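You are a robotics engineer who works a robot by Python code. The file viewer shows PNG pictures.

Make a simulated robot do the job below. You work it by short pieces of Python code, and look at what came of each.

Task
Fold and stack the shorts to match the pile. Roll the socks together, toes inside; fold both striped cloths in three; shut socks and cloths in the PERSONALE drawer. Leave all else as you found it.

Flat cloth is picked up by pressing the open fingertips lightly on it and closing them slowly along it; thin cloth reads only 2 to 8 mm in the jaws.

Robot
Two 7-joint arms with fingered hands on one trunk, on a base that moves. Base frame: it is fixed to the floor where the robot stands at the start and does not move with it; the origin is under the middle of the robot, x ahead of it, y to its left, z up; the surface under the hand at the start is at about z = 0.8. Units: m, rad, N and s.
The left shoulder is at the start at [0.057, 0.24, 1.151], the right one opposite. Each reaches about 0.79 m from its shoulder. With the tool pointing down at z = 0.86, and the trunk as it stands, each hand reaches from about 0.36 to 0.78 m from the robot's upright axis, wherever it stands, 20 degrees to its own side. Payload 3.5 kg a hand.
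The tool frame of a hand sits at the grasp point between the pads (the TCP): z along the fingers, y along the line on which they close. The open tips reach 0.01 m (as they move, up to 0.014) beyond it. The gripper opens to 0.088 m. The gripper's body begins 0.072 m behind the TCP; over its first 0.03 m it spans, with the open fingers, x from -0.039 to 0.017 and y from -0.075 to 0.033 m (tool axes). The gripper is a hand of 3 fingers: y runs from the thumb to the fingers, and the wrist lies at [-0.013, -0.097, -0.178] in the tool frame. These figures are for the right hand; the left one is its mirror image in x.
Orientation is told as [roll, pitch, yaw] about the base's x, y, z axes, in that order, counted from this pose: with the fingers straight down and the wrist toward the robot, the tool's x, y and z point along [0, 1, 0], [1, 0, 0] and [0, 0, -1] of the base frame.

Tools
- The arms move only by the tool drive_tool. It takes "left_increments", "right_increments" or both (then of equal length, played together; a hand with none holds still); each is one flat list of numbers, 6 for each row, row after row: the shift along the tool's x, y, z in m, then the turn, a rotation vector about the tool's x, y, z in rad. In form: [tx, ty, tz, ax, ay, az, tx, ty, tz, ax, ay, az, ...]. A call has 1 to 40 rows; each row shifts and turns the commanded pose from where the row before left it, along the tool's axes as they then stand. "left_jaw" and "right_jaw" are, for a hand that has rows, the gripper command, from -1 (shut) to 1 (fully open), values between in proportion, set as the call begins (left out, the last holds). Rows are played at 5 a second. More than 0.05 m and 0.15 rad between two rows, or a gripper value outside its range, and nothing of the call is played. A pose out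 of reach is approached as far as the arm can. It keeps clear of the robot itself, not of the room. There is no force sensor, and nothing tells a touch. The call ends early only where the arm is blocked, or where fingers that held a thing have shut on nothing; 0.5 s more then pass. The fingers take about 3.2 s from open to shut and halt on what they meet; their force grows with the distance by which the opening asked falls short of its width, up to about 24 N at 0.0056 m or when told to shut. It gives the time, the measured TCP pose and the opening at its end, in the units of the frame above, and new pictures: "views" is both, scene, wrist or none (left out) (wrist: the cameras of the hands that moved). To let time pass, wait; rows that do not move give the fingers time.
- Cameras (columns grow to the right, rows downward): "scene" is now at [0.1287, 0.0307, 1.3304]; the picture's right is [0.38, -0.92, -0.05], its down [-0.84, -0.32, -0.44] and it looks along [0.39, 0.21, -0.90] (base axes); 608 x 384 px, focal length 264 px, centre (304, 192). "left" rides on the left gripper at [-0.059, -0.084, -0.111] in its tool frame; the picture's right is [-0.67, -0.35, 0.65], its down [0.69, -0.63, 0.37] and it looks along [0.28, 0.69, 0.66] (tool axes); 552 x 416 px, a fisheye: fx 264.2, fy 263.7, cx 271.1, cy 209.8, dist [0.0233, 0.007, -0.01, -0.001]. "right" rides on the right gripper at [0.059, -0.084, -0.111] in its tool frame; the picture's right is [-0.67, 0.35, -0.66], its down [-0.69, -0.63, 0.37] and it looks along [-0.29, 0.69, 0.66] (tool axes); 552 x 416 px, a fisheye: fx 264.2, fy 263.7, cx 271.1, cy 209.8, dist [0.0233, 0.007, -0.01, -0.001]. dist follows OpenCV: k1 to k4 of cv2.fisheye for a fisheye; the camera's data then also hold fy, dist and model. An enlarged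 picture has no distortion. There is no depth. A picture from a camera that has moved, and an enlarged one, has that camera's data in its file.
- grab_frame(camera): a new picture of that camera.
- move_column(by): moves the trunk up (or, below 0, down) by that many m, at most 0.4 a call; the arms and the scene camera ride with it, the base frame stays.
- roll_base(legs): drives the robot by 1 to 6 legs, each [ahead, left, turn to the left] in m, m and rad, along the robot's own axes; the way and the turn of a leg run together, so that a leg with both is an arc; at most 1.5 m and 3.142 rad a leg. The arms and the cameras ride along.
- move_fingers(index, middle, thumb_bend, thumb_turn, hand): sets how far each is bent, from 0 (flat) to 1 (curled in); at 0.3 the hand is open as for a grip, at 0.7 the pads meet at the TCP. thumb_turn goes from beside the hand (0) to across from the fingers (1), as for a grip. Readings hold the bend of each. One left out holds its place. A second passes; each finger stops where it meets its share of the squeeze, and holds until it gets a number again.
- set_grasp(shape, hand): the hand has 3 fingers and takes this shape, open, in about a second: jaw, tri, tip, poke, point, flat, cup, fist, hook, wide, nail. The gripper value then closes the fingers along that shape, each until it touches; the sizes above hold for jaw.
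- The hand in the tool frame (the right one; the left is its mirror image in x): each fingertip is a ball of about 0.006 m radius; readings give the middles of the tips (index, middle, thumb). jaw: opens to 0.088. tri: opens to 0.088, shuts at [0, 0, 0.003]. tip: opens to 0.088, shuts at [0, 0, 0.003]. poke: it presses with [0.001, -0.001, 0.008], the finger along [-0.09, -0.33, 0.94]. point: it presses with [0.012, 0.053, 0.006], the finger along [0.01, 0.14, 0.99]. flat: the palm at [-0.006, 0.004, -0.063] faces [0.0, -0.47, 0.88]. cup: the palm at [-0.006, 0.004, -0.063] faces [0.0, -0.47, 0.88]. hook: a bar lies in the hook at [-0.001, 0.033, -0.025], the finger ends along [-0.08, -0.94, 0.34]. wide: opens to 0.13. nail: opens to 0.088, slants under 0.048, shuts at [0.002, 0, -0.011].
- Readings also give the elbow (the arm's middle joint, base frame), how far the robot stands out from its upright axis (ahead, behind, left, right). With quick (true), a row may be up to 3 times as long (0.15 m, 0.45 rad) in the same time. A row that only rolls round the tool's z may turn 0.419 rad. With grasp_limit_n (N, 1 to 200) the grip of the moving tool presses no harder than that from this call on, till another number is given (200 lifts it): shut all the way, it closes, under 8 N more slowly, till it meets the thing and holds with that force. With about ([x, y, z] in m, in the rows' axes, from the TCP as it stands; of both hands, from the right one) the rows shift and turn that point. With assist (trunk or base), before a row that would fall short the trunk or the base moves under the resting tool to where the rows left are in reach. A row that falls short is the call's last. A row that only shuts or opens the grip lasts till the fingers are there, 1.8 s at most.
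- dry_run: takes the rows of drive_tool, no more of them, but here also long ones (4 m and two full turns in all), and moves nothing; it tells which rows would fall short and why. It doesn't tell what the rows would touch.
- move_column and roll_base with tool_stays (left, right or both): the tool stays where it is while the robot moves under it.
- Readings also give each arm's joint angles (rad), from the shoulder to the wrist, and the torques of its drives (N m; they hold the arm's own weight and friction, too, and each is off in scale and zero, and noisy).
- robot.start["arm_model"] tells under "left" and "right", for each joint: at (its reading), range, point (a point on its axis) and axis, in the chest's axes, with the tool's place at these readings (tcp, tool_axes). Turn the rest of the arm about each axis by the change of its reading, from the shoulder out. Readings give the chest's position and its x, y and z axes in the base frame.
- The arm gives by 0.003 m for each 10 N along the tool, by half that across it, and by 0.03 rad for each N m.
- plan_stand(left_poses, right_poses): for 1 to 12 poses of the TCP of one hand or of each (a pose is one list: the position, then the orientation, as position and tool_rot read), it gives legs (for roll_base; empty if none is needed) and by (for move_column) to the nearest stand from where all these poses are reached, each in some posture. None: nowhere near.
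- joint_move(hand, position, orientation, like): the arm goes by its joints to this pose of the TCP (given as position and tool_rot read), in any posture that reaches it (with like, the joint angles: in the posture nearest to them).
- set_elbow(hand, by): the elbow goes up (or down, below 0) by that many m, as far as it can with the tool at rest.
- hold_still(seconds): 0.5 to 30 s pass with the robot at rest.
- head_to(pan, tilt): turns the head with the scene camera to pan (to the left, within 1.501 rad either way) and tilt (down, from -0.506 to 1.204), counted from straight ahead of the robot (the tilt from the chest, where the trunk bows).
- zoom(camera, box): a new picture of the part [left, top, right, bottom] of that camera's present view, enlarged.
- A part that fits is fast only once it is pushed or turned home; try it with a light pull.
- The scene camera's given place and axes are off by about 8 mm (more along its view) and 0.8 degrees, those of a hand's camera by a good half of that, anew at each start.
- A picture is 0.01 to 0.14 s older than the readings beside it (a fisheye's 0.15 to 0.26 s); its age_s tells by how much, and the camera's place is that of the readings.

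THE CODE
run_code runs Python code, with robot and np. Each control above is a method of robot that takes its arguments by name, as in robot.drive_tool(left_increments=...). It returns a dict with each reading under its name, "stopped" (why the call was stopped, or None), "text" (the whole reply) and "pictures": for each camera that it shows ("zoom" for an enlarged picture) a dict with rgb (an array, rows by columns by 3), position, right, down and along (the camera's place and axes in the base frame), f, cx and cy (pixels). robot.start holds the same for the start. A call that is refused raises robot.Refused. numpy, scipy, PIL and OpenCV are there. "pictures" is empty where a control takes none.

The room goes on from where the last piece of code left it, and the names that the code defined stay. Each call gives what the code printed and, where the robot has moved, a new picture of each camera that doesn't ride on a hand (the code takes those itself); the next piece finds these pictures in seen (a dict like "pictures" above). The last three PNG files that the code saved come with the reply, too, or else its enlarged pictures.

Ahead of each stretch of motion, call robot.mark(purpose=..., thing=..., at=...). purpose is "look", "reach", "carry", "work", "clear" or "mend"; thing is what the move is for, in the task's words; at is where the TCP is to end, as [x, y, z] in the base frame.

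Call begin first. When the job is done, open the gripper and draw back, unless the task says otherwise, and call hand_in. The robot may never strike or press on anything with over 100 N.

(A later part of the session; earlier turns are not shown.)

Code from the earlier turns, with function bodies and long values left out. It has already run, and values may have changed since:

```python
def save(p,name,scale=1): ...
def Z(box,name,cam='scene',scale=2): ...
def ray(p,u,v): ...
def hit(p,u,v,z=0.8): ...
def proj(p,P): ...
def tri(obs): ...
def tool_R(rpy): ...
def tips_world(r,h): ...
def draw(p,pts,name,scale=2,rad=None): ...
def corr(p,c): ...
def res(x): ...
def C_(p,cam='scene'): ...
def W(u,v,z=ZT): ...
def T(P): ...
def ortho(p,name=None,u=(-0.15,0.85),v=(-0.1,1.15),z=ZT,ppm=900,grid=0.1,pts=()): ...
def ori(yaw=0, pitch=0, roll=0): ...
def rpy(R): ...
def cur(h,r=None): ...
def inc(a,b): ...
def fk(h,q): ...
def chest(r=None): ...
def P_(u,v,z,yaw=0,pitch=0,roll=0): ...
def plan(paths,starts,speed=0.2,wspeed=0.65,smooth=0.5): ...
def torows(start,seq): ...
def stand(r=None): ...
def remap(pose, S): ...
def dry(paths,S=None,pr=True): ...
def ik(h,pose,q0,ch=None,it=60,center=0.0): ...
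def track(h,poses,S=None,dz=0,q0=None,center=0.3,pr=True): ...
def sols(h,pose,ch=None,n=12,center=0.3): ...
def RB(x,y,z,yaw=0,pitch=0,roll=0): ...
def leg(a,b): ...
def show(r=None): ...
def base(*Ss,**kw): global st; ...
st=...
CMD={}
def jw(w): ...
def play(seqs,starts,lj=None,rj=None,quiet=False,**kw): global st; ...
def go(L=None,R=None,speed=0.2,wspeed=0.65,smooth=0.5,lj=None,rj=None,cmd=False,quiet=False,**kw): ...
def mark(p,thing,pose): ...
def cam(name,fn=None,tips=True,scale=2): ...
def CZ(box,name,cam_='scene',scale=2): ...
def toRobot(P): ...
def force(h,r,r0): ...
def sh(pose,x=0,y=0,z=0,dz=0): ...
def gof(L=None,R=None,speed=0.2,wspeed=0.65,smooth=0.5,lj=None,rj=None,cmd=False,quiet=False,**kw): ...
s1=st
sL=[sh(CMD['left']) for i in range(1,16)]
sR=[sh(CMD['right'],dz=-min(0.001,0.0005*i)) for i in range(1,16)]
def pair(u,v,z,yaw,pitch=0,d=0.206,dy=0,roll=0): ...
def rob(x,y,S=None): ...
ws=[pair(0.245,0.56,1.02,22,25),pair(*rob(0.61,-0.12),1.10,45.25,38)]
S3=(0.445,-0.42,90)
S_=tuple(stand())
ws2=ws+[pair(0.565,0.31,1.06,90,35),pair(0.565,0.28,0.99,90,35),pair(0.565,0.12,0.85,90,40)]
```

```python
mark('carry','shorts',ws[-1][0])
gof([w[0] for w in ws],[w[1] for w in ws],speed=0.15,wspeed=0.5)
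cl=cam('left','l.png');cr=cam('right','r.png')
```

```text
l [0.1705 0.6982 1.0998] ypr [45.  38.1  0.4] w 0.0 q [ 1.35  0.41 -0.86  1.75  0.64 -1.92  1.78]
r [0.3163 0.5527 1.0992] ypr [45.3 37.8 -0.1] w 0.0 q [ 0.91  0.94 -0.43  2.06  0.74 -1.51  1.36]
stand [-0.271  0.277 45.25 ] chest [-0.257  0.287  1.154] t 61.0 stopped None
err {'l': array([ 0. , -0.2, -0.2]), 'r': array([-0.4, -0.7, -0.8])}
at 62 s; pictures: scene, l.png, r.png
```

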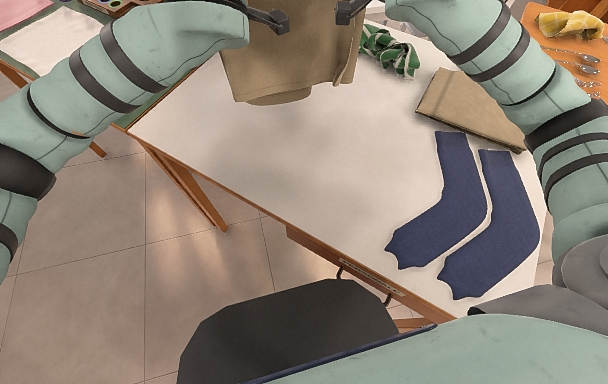

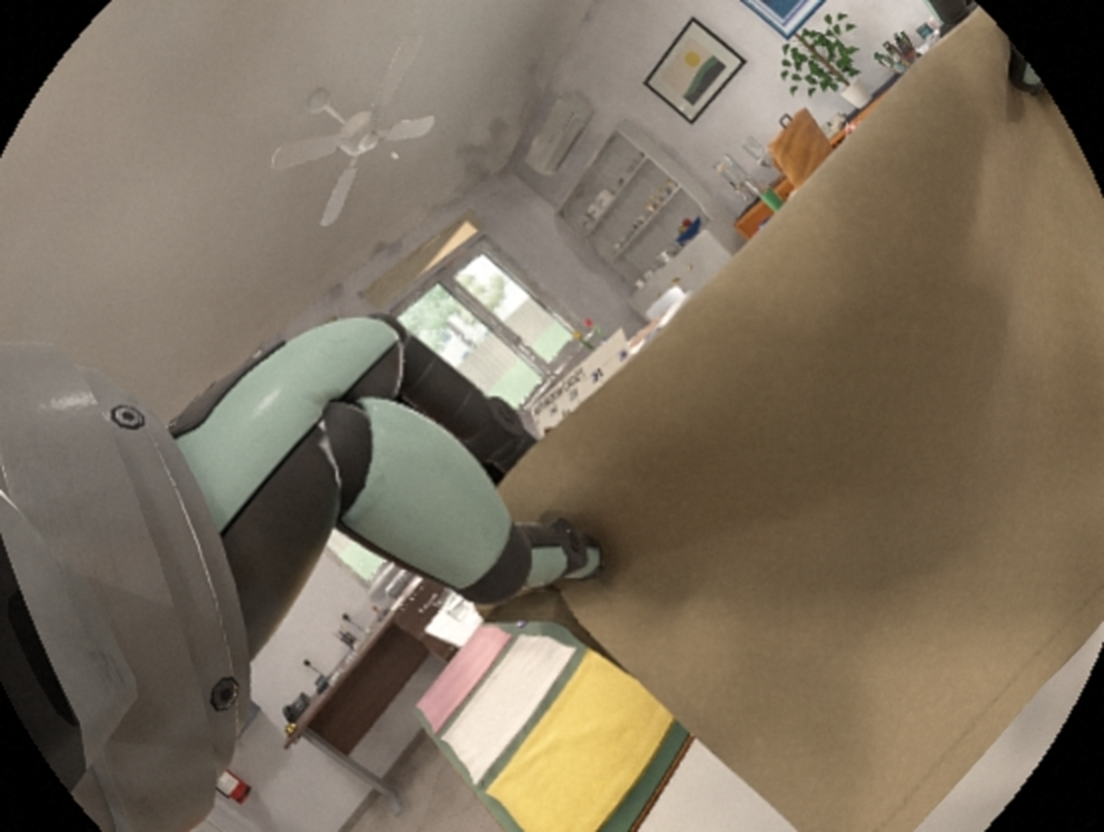

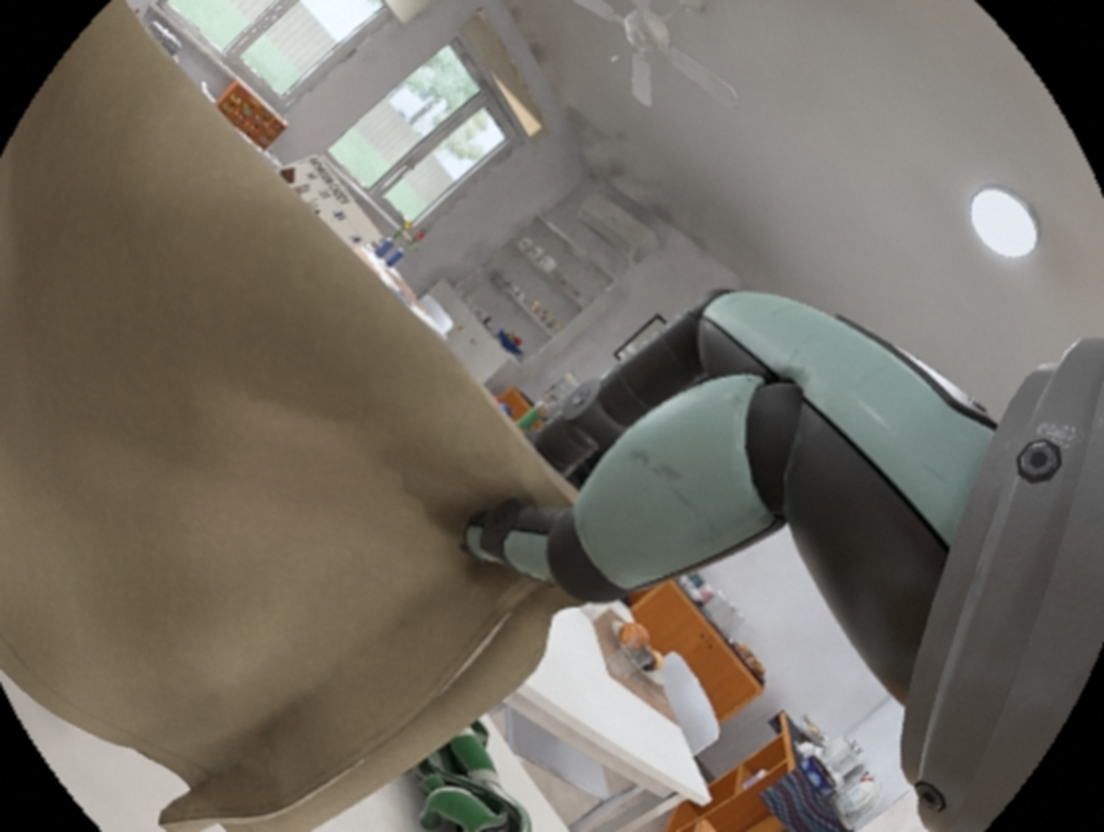

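```python
mark('carry','shorts',W(0.46,0.19,1.10))
base((-0.32,-0.07,52),(-0.10,-0.37,72),(0.445,-0.42,90))
st=robot.head_to(pan=-0.2,tilt=0.75)
c=C_(st['pictures']['scene']); save(c,'b.png',2); ortho(c,'a.png',z=0.822,u=(0.2,0.85),v=(-0.1,0.55),ppm=1300,grid=0.05);
```

```text
l [0.4612 0.1814 1.1005] ypr [89.7 38.1  0.2] w 0.0 q [ 1.35  0.42 -0.86  1.76  0.64 -1.92  1.78]
r [0.667  0.1803 1.0998] ypr [89.9 37.9 -0.2] w 0.0 q [ 0.91  0.93 -0.43  2.06  0.74 -1.51  1.36]
stand [ 0.445 -0.426 89.539] chest [ 0.445 -0.412  1.155] t 69.1 stopped None
at 70 s; pictures: scene, b.png, a.png
```

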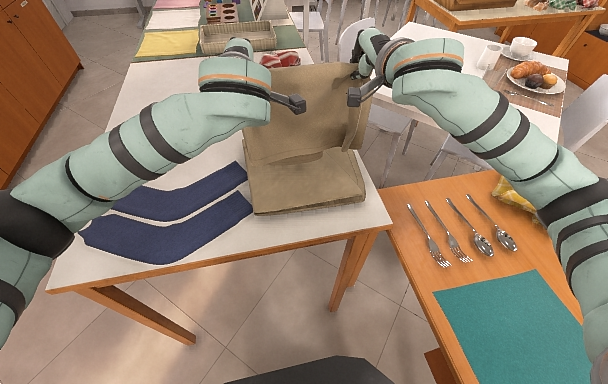

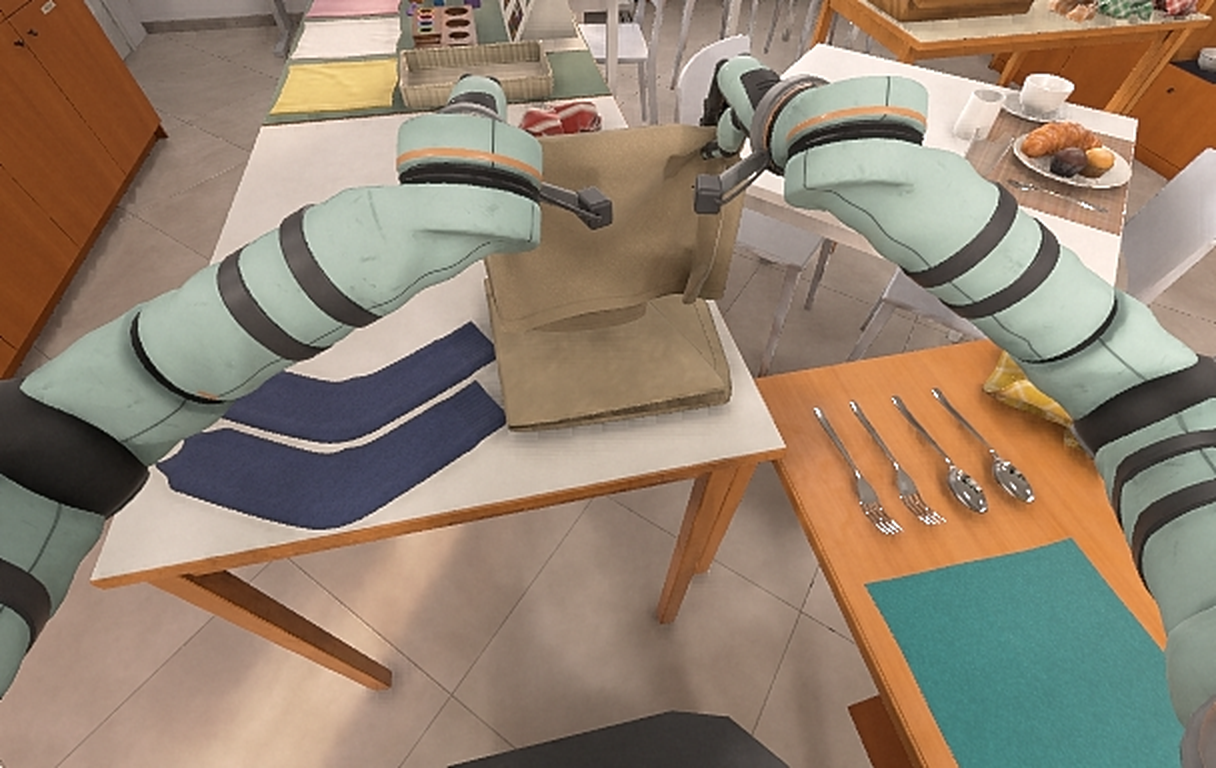

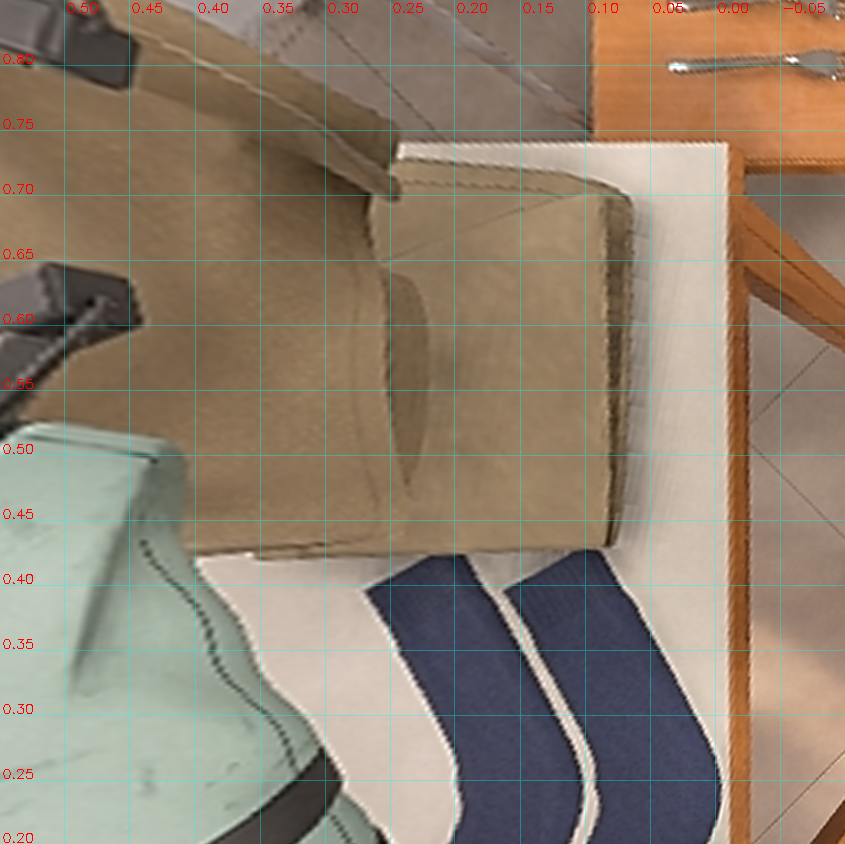

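```python
uc=0.566
ws=[pair(uc,0.345,1.095,90,35),pair(uc,0.342,1.06,90,35),pair(uc,0.268,0.988,90,37)]
mark('carry','shorts',pair(uc,0.122,0.85,90,45)[0])
gof([w[0] for w in ws],[w[1] for w in ws],speed=[0.13,0.08,0.1],smooth=0.6)
cl=cam('left','l.png');cr=cam('right','r.png'); CZ([210,70,410,230],'a.png')
```

```text
l [0.4628 0.2686 0.9876] ypr [90.2 37.2 -0.1] w 0.0 q [ 1.31  0.34 -1.03  1.3   0.32 -1.38  1.74]
r [0.669  0.2683 0.9885] ypr [89.9 37.2  0.3] w 0.0 q [ 0.88  0.74 -0.55  1.61  0.37 -1.03  1.2 ]
stand [ 0.445 -0.426 89.539] chest [ 0.446 -0.411  1.155] t 74.6 stopped None
err {'l': array([-0.2,  0.6, -0.4]), 'r': array([0. , 0.3, 0.5])}
at 75 s; pictures: scene, l.png, r.png, a.png
```

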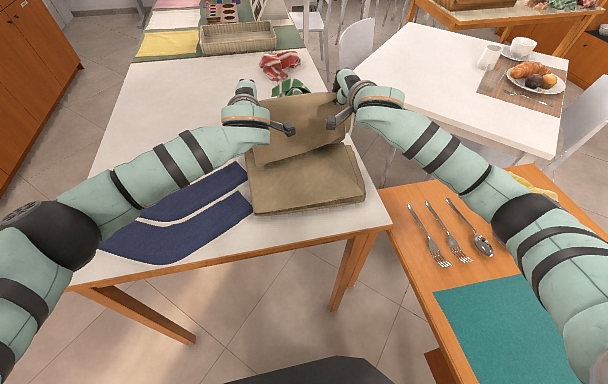

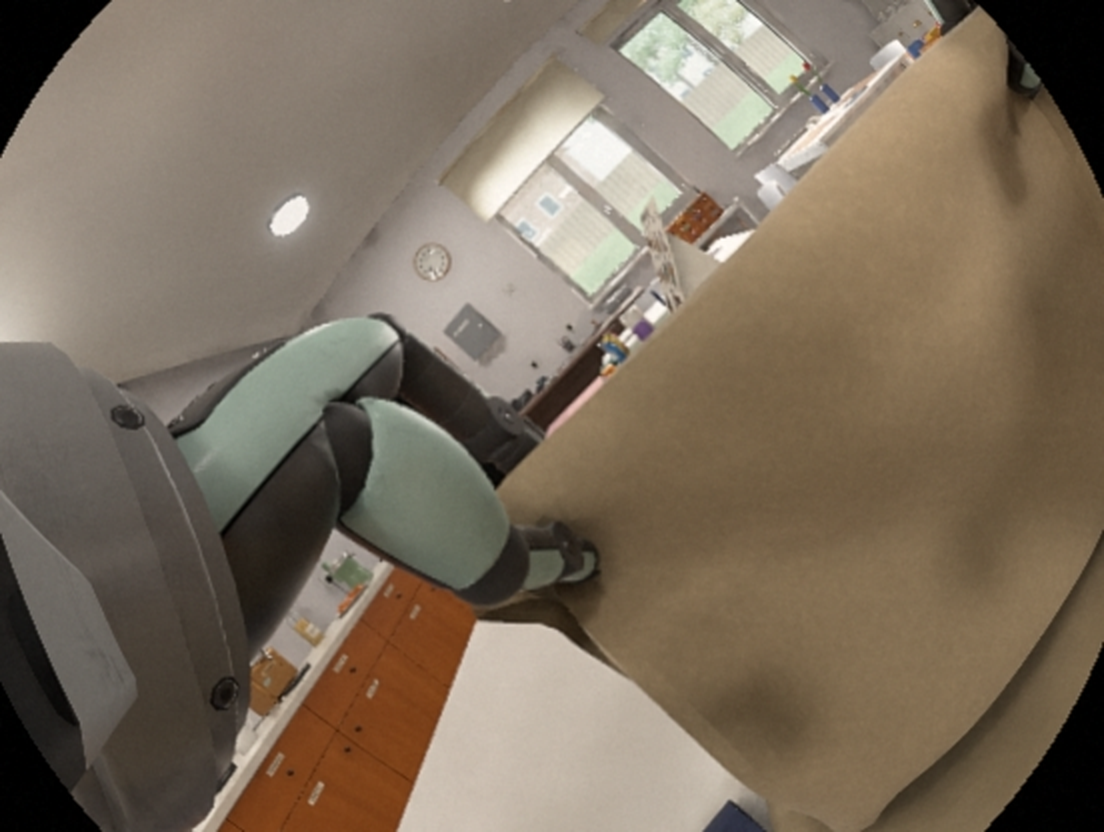

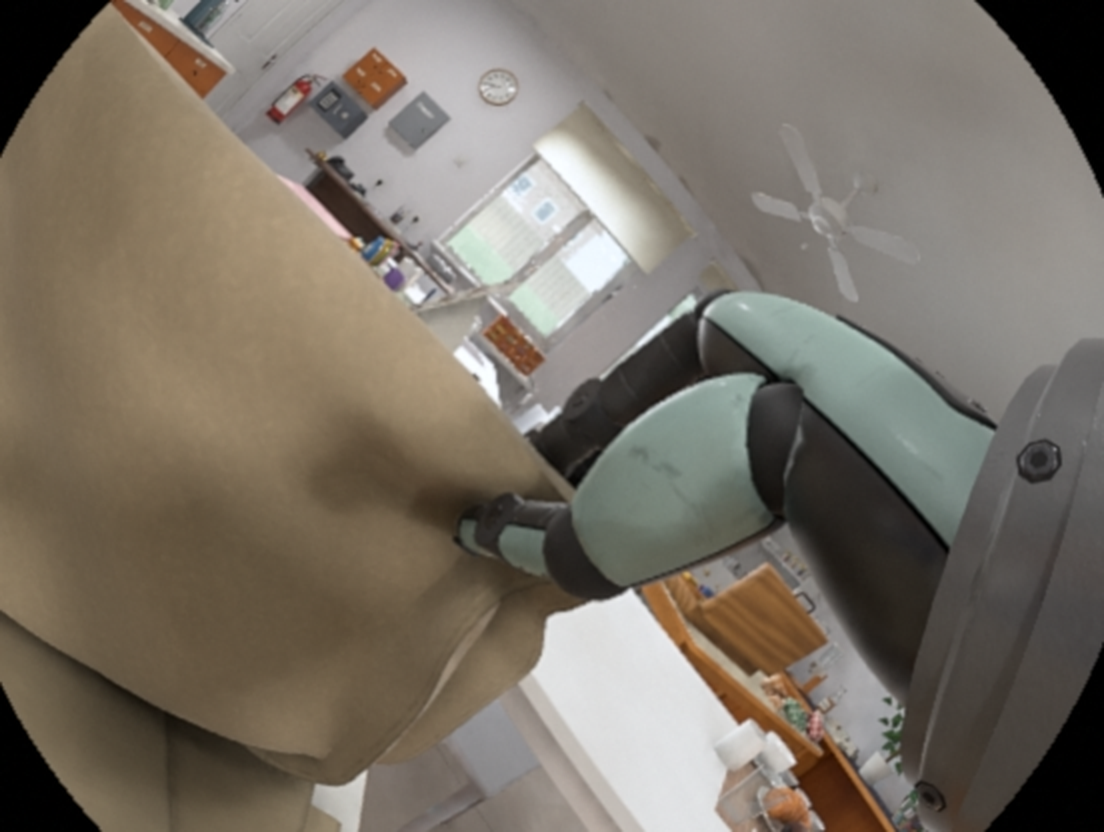

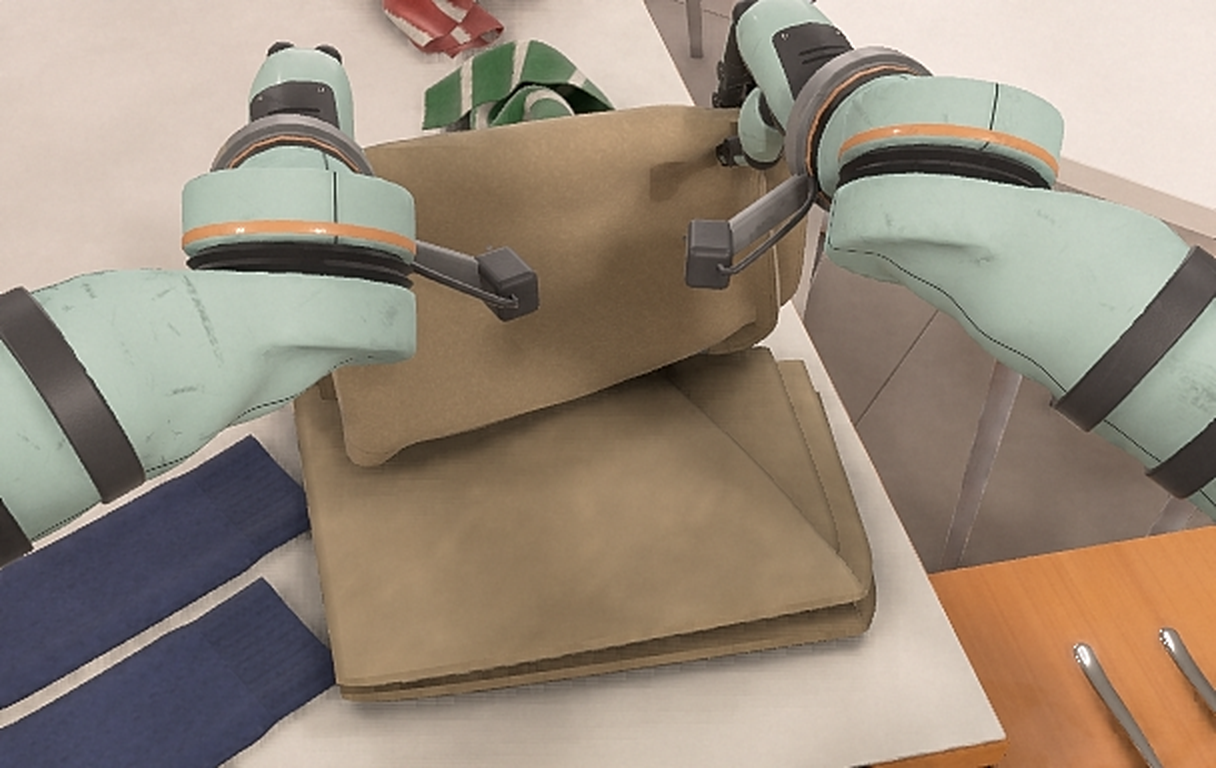

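```python
ws=[pair(uc,0.20,0.935,90,40),pair(uc,0.135,0.868,90,44)]
gof([w[0] for w in ws],[w[1] for w in ws],speed=0.09,smooth=0.6)
cl=cam('left','l.png');cr=cam('right','r.png'); zz=CZ([220,100,400,235],'a.png'); print(st['left_fingertips'],st['right_fingertips'])
```

```text
l [0.4626 0.1338 0.8692] ypr [90.2 43.7  0.1] w 0.0 q [ 0.93  0.34 -1.21  1.64 -0.06 -1.67  2.06]
r [0.6695 0.1341 0.8685] ypr [90.2 43.9 -0.2] w 0.0 q [ 0.33  0.7  -0.54  1.94 -0.28 -0.92  1.48]
stand [ 0.445 -0.426 89.539] chest [ 0.446 -0.413  1.155] t 78.2 stopped None
err {'l': array([-0.4, -1.2,  1.2]), 'r': array([ 0.5, -0.9,  0.5])}
[[-0.0049, -0.002, 0.0018], [0.0093, 0.0003, 0.0046], [0.0045, -0.016, 0.0016]] [[0.0047, 0.0022, 0.0033], [-0.0103, 0.0005, 0.0025], [0.0057, -0.0119, 0.0025]]
at 78 s; pictures: scene, l.png, r.png, a.png
```

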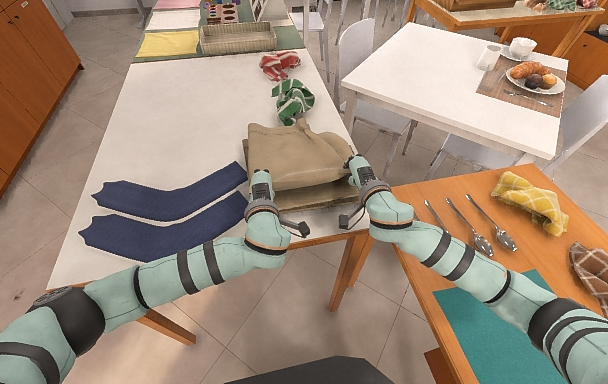

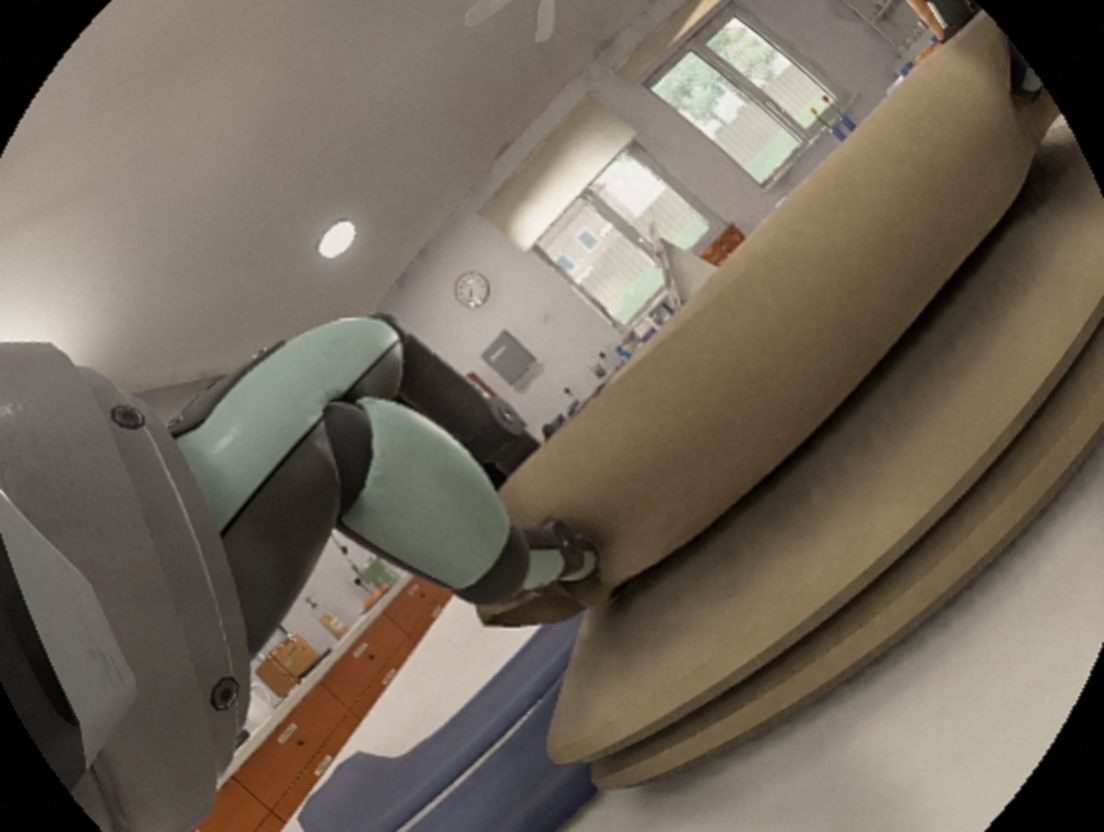

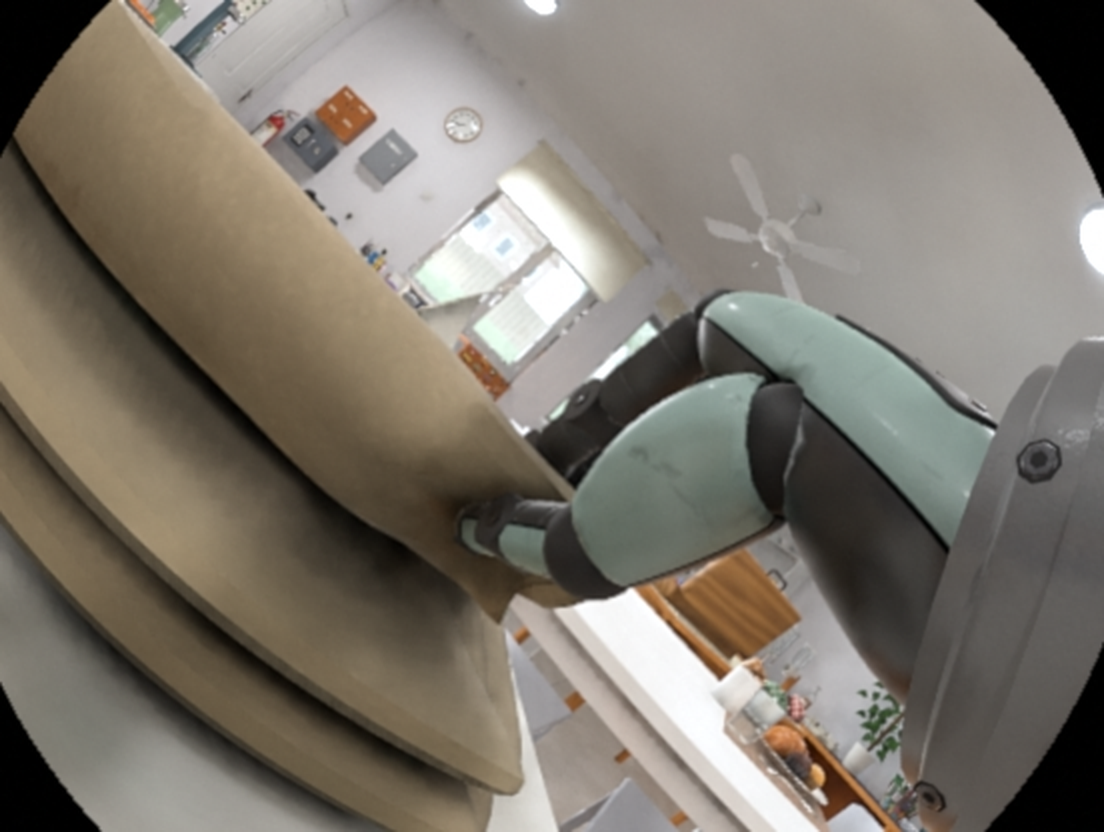

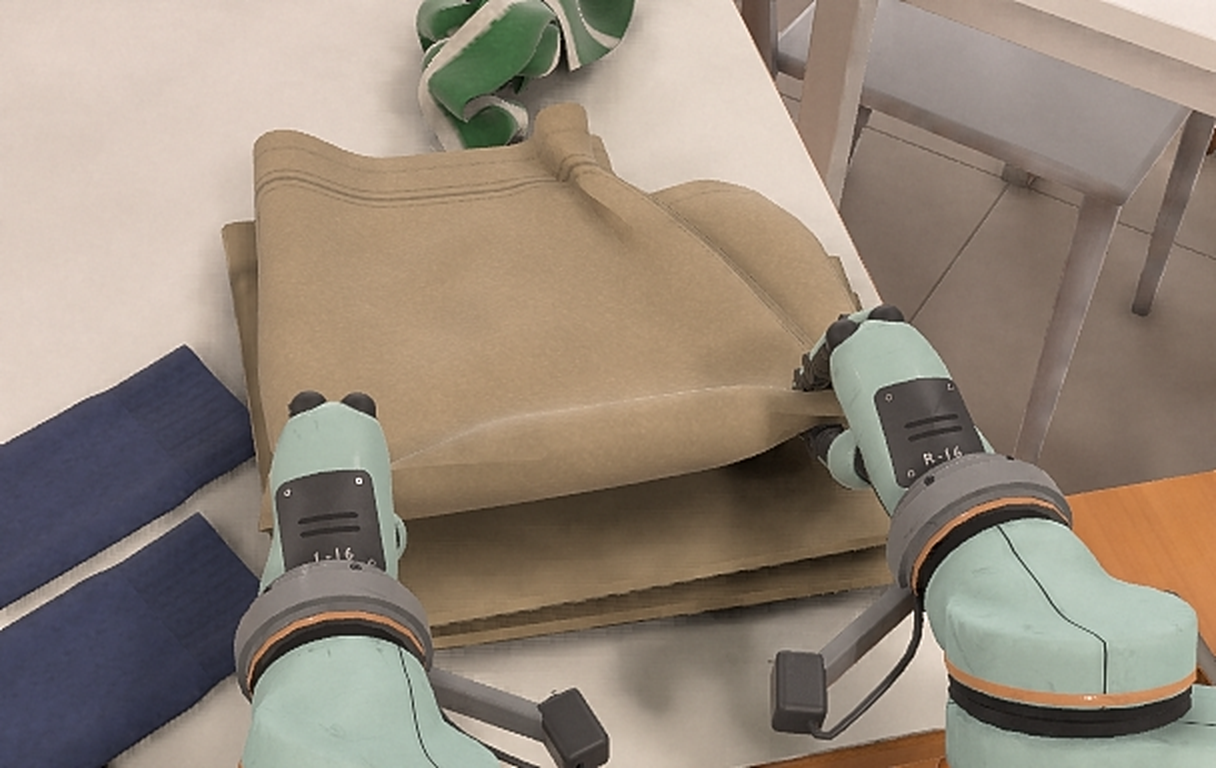

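```python
ortho(zz,'b.png',z=0.845,u=(0.35,0.8),v=(0.0,0.45),ppm=2000,grid=0.05); z2_=CZ([290,105,370,165],'a.png'); ortho(zz,'c.png',z=0.826,u=(0.35,0.8),v=(0.0,0.45),ppm=2000,grid=0.05);
```

```text
at 78 s; pictures: b.png, a.png, c.png
```

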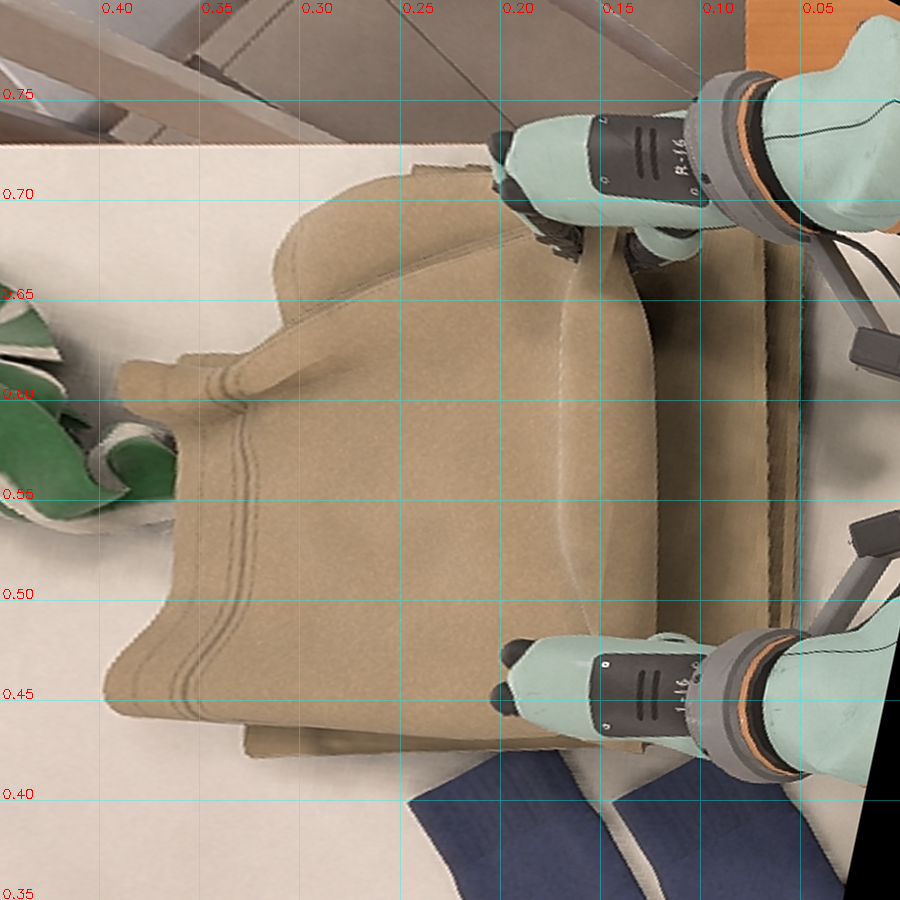

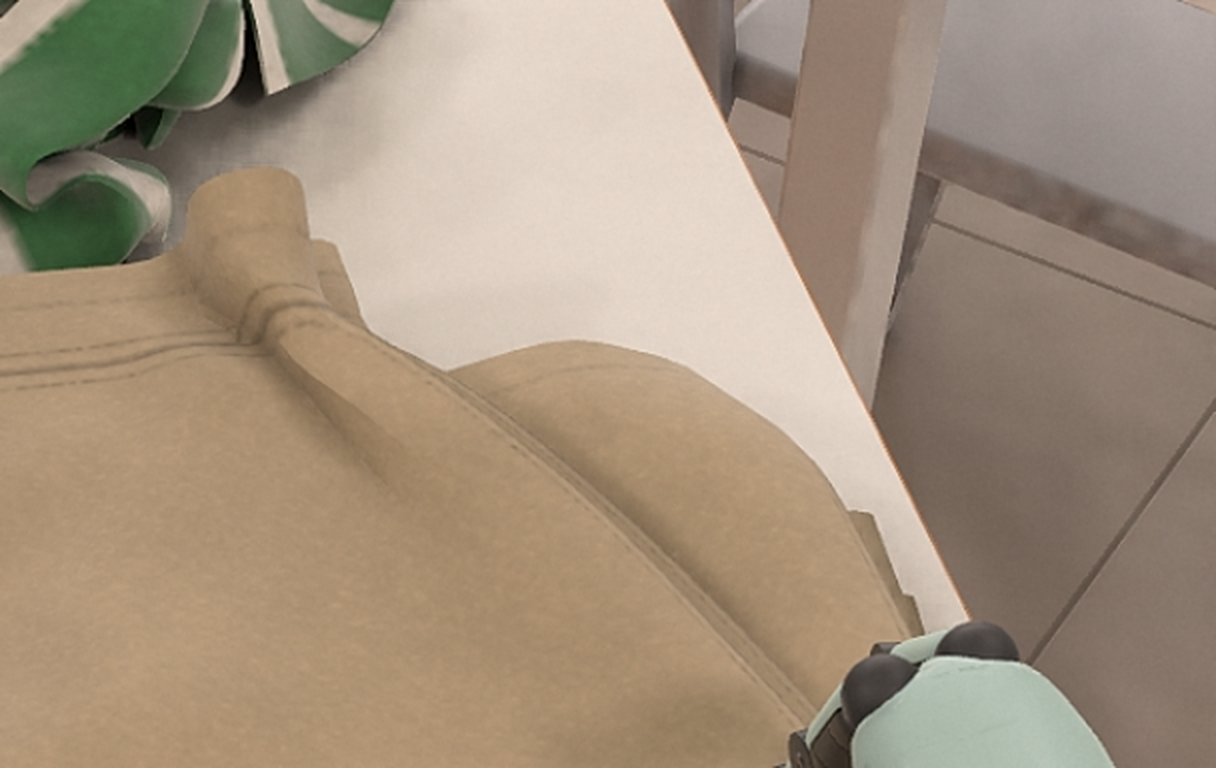

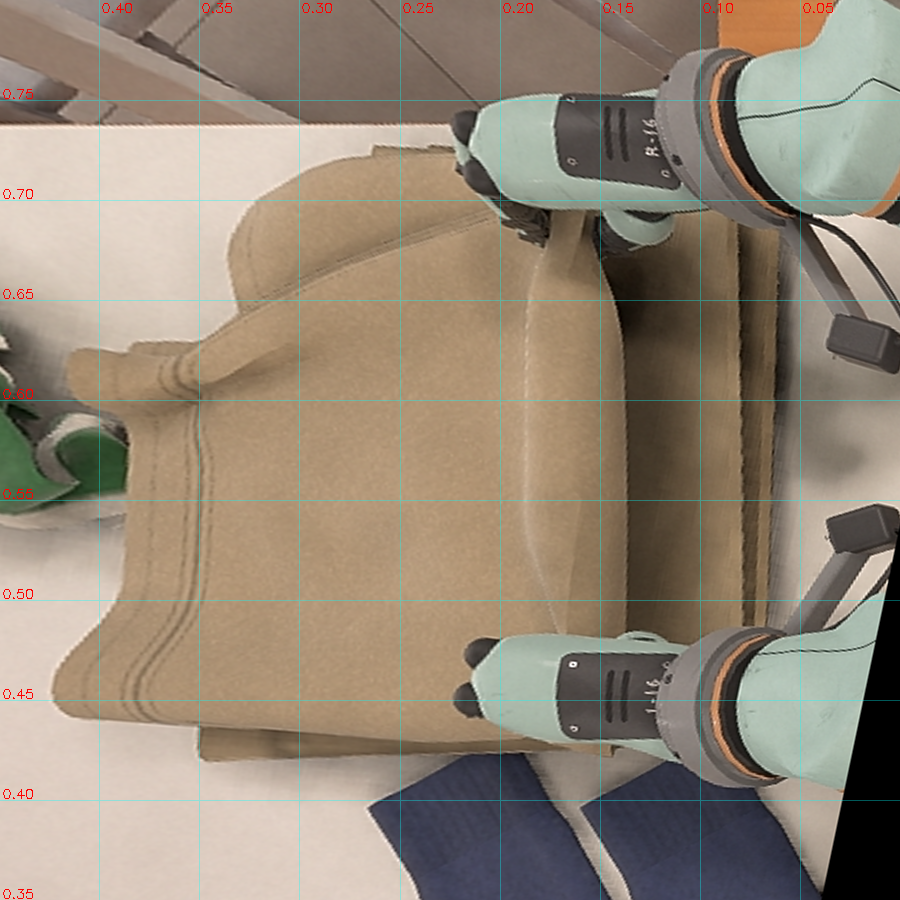

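```python
uc=0.562
ws=[pair(uc,0.107,0.85,90,50)]
mark('carry','shorts',ws[0][0])
gof([w[0] for w in ws],[w[1] for w in ws],speed=0.05,smooth=0.4)
mark('clear','shorts',pair(uc,0.04,0.87,90,50)[0])
sL=[sh(CMD['left'],y=min(0.008,0.002*i)) for i in range(1,8)]; sR=[sh(CMD['right'],y=min(0.008,0.002*i)) for i in range(1,8)]
play({'left':sL,'right':sR},dict(CMD),lj=jw(0.036),rj=jw(0.036))
cl=cam('left','l.png');cr=cam('right','r.png'); zz=CZ([220,100,400,235],'a.png')
```

```text
l [0.4589 0.1066 0.8533] ypr [89.7 50.7 -0.1] w 0.0 q [ 0.86  0.34 -1.3   1.65 -0.24 -1.72  2.18]
r [0.6645 0.1068 0.8505] ypr [90.3 49.7 -0.4] w 0.0 q [ 0.2   0.62 -0.53  1.94 -0.63 -0.81  1.6 ]
stand [ 0.445 -0.426 89.539] chest [ 0.446 -0.413  1.154] t 79.9 stopped None
err {'l': array([-0.1, -0.4,  3.3]), 'r': array([-0.5, -0.2,  0.5])}
l [0.4574 0.1121 0.8575] ypr [89.7 50.4 -0. ] w 0.0379 q [ 0.87  0.35 -1.29  1.65 -0.23 -1.71  2.17]
r [0.6646 0.112  0.8566] ypr [89.8 50.1  0.2] w 0.0382 q [ 0.22  0.64 -0.53  1.94 -0.61 -0.83  1.62]
stand [ 0.445 -0.426 89.539] chest [ 0.446 -0.413  1.154] t 81.3 stopped None
err {'l': array([-1.6, -0.1,  1.4]), 'r': array([-0.4, -0.2,  0.5])}
at 81 s; pictures: scene, l.png, r.png, a.png
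```

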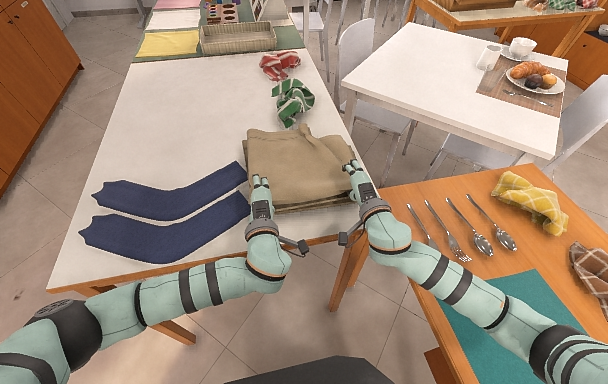

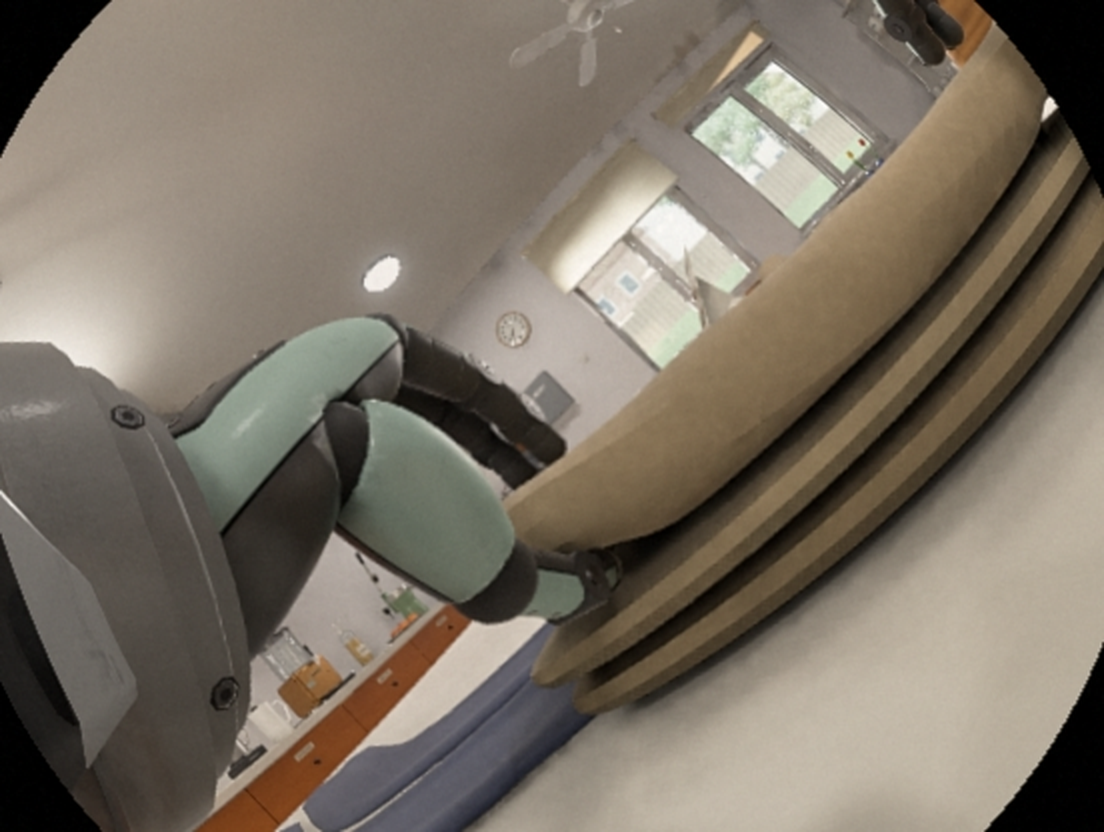

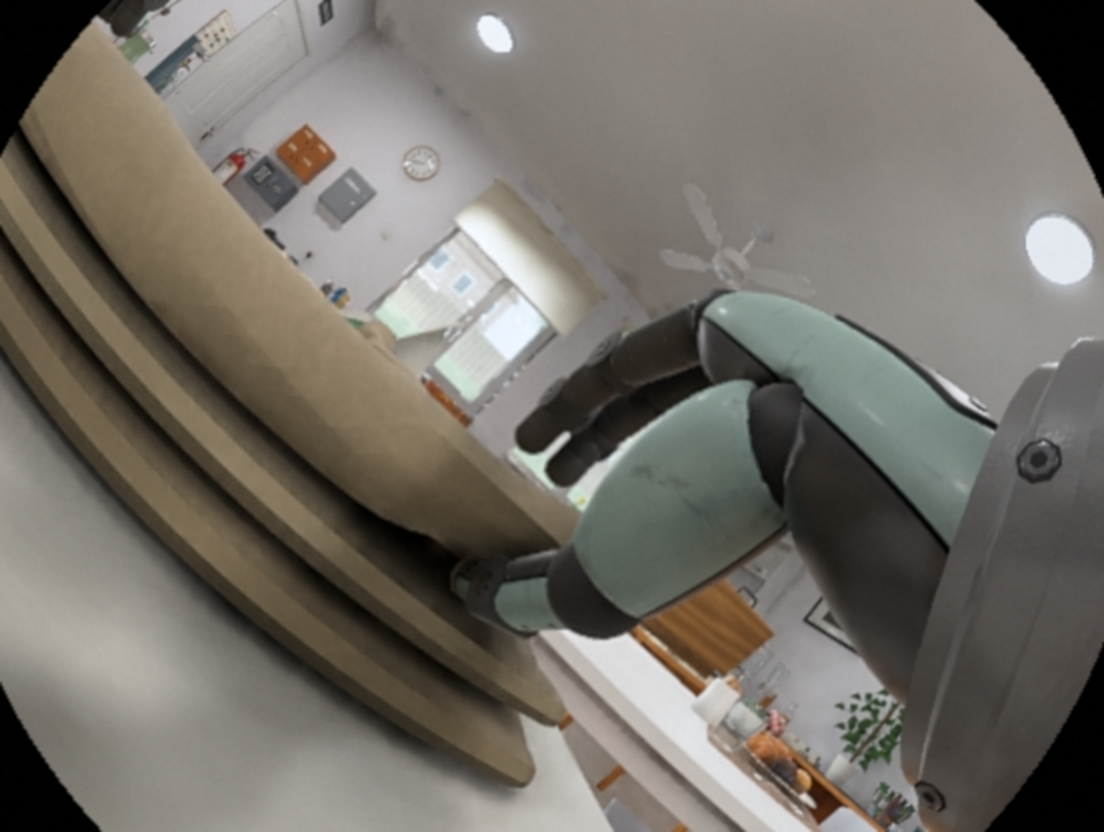

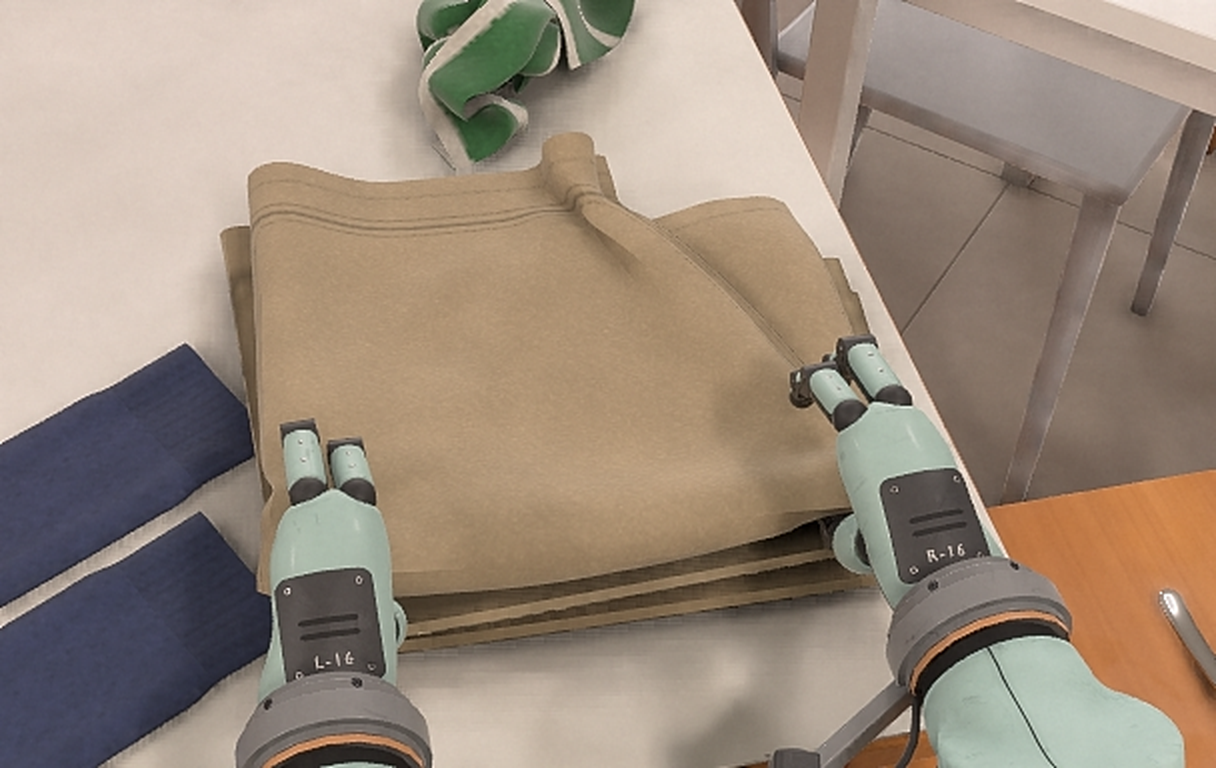

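```python
ws=[pair(uc,0.085,0.859,90,50),pair(uc,0.05,0.858,90,46),pair(uc,0.04,0.90,90,25,d=0.23)]
mark('clear','shorts',ws[-1][0])
gof([w[0] for w in ws],[w[1] for w in ws],speed=[0.05,0.08,0.12],smooth=0.4)
cl=cam('left','l.png');cr=cam('right','r.png'); zz=CZ([220,100,400,235],'a.png')
```

```text
l [0.4484 0.0415 0.8979] ypr [89.8 24.6  0.2] w 0.0362 q [ 0.73  0.28 -0.95  2.05  0.35 -2.06  1.8 ]
r [0.6777 0.0406 0.8988] ypr [90.  25.  -0.1] w 0.0365 q [ 0.25  0.82 -0.4   2.35  0.43 -1.44  1.33]
stand [ 0.445 -0.426 89.539] chest [ 0.446 -0.413  1.155] t 84.4 stopped None
err {'l': array([ 1.4,  1.5, -2.1]), 'r': array([ 0.7,  0.6, -1.2])}
at 84 s; pictures: scene, l.png, r.png, a.png
```

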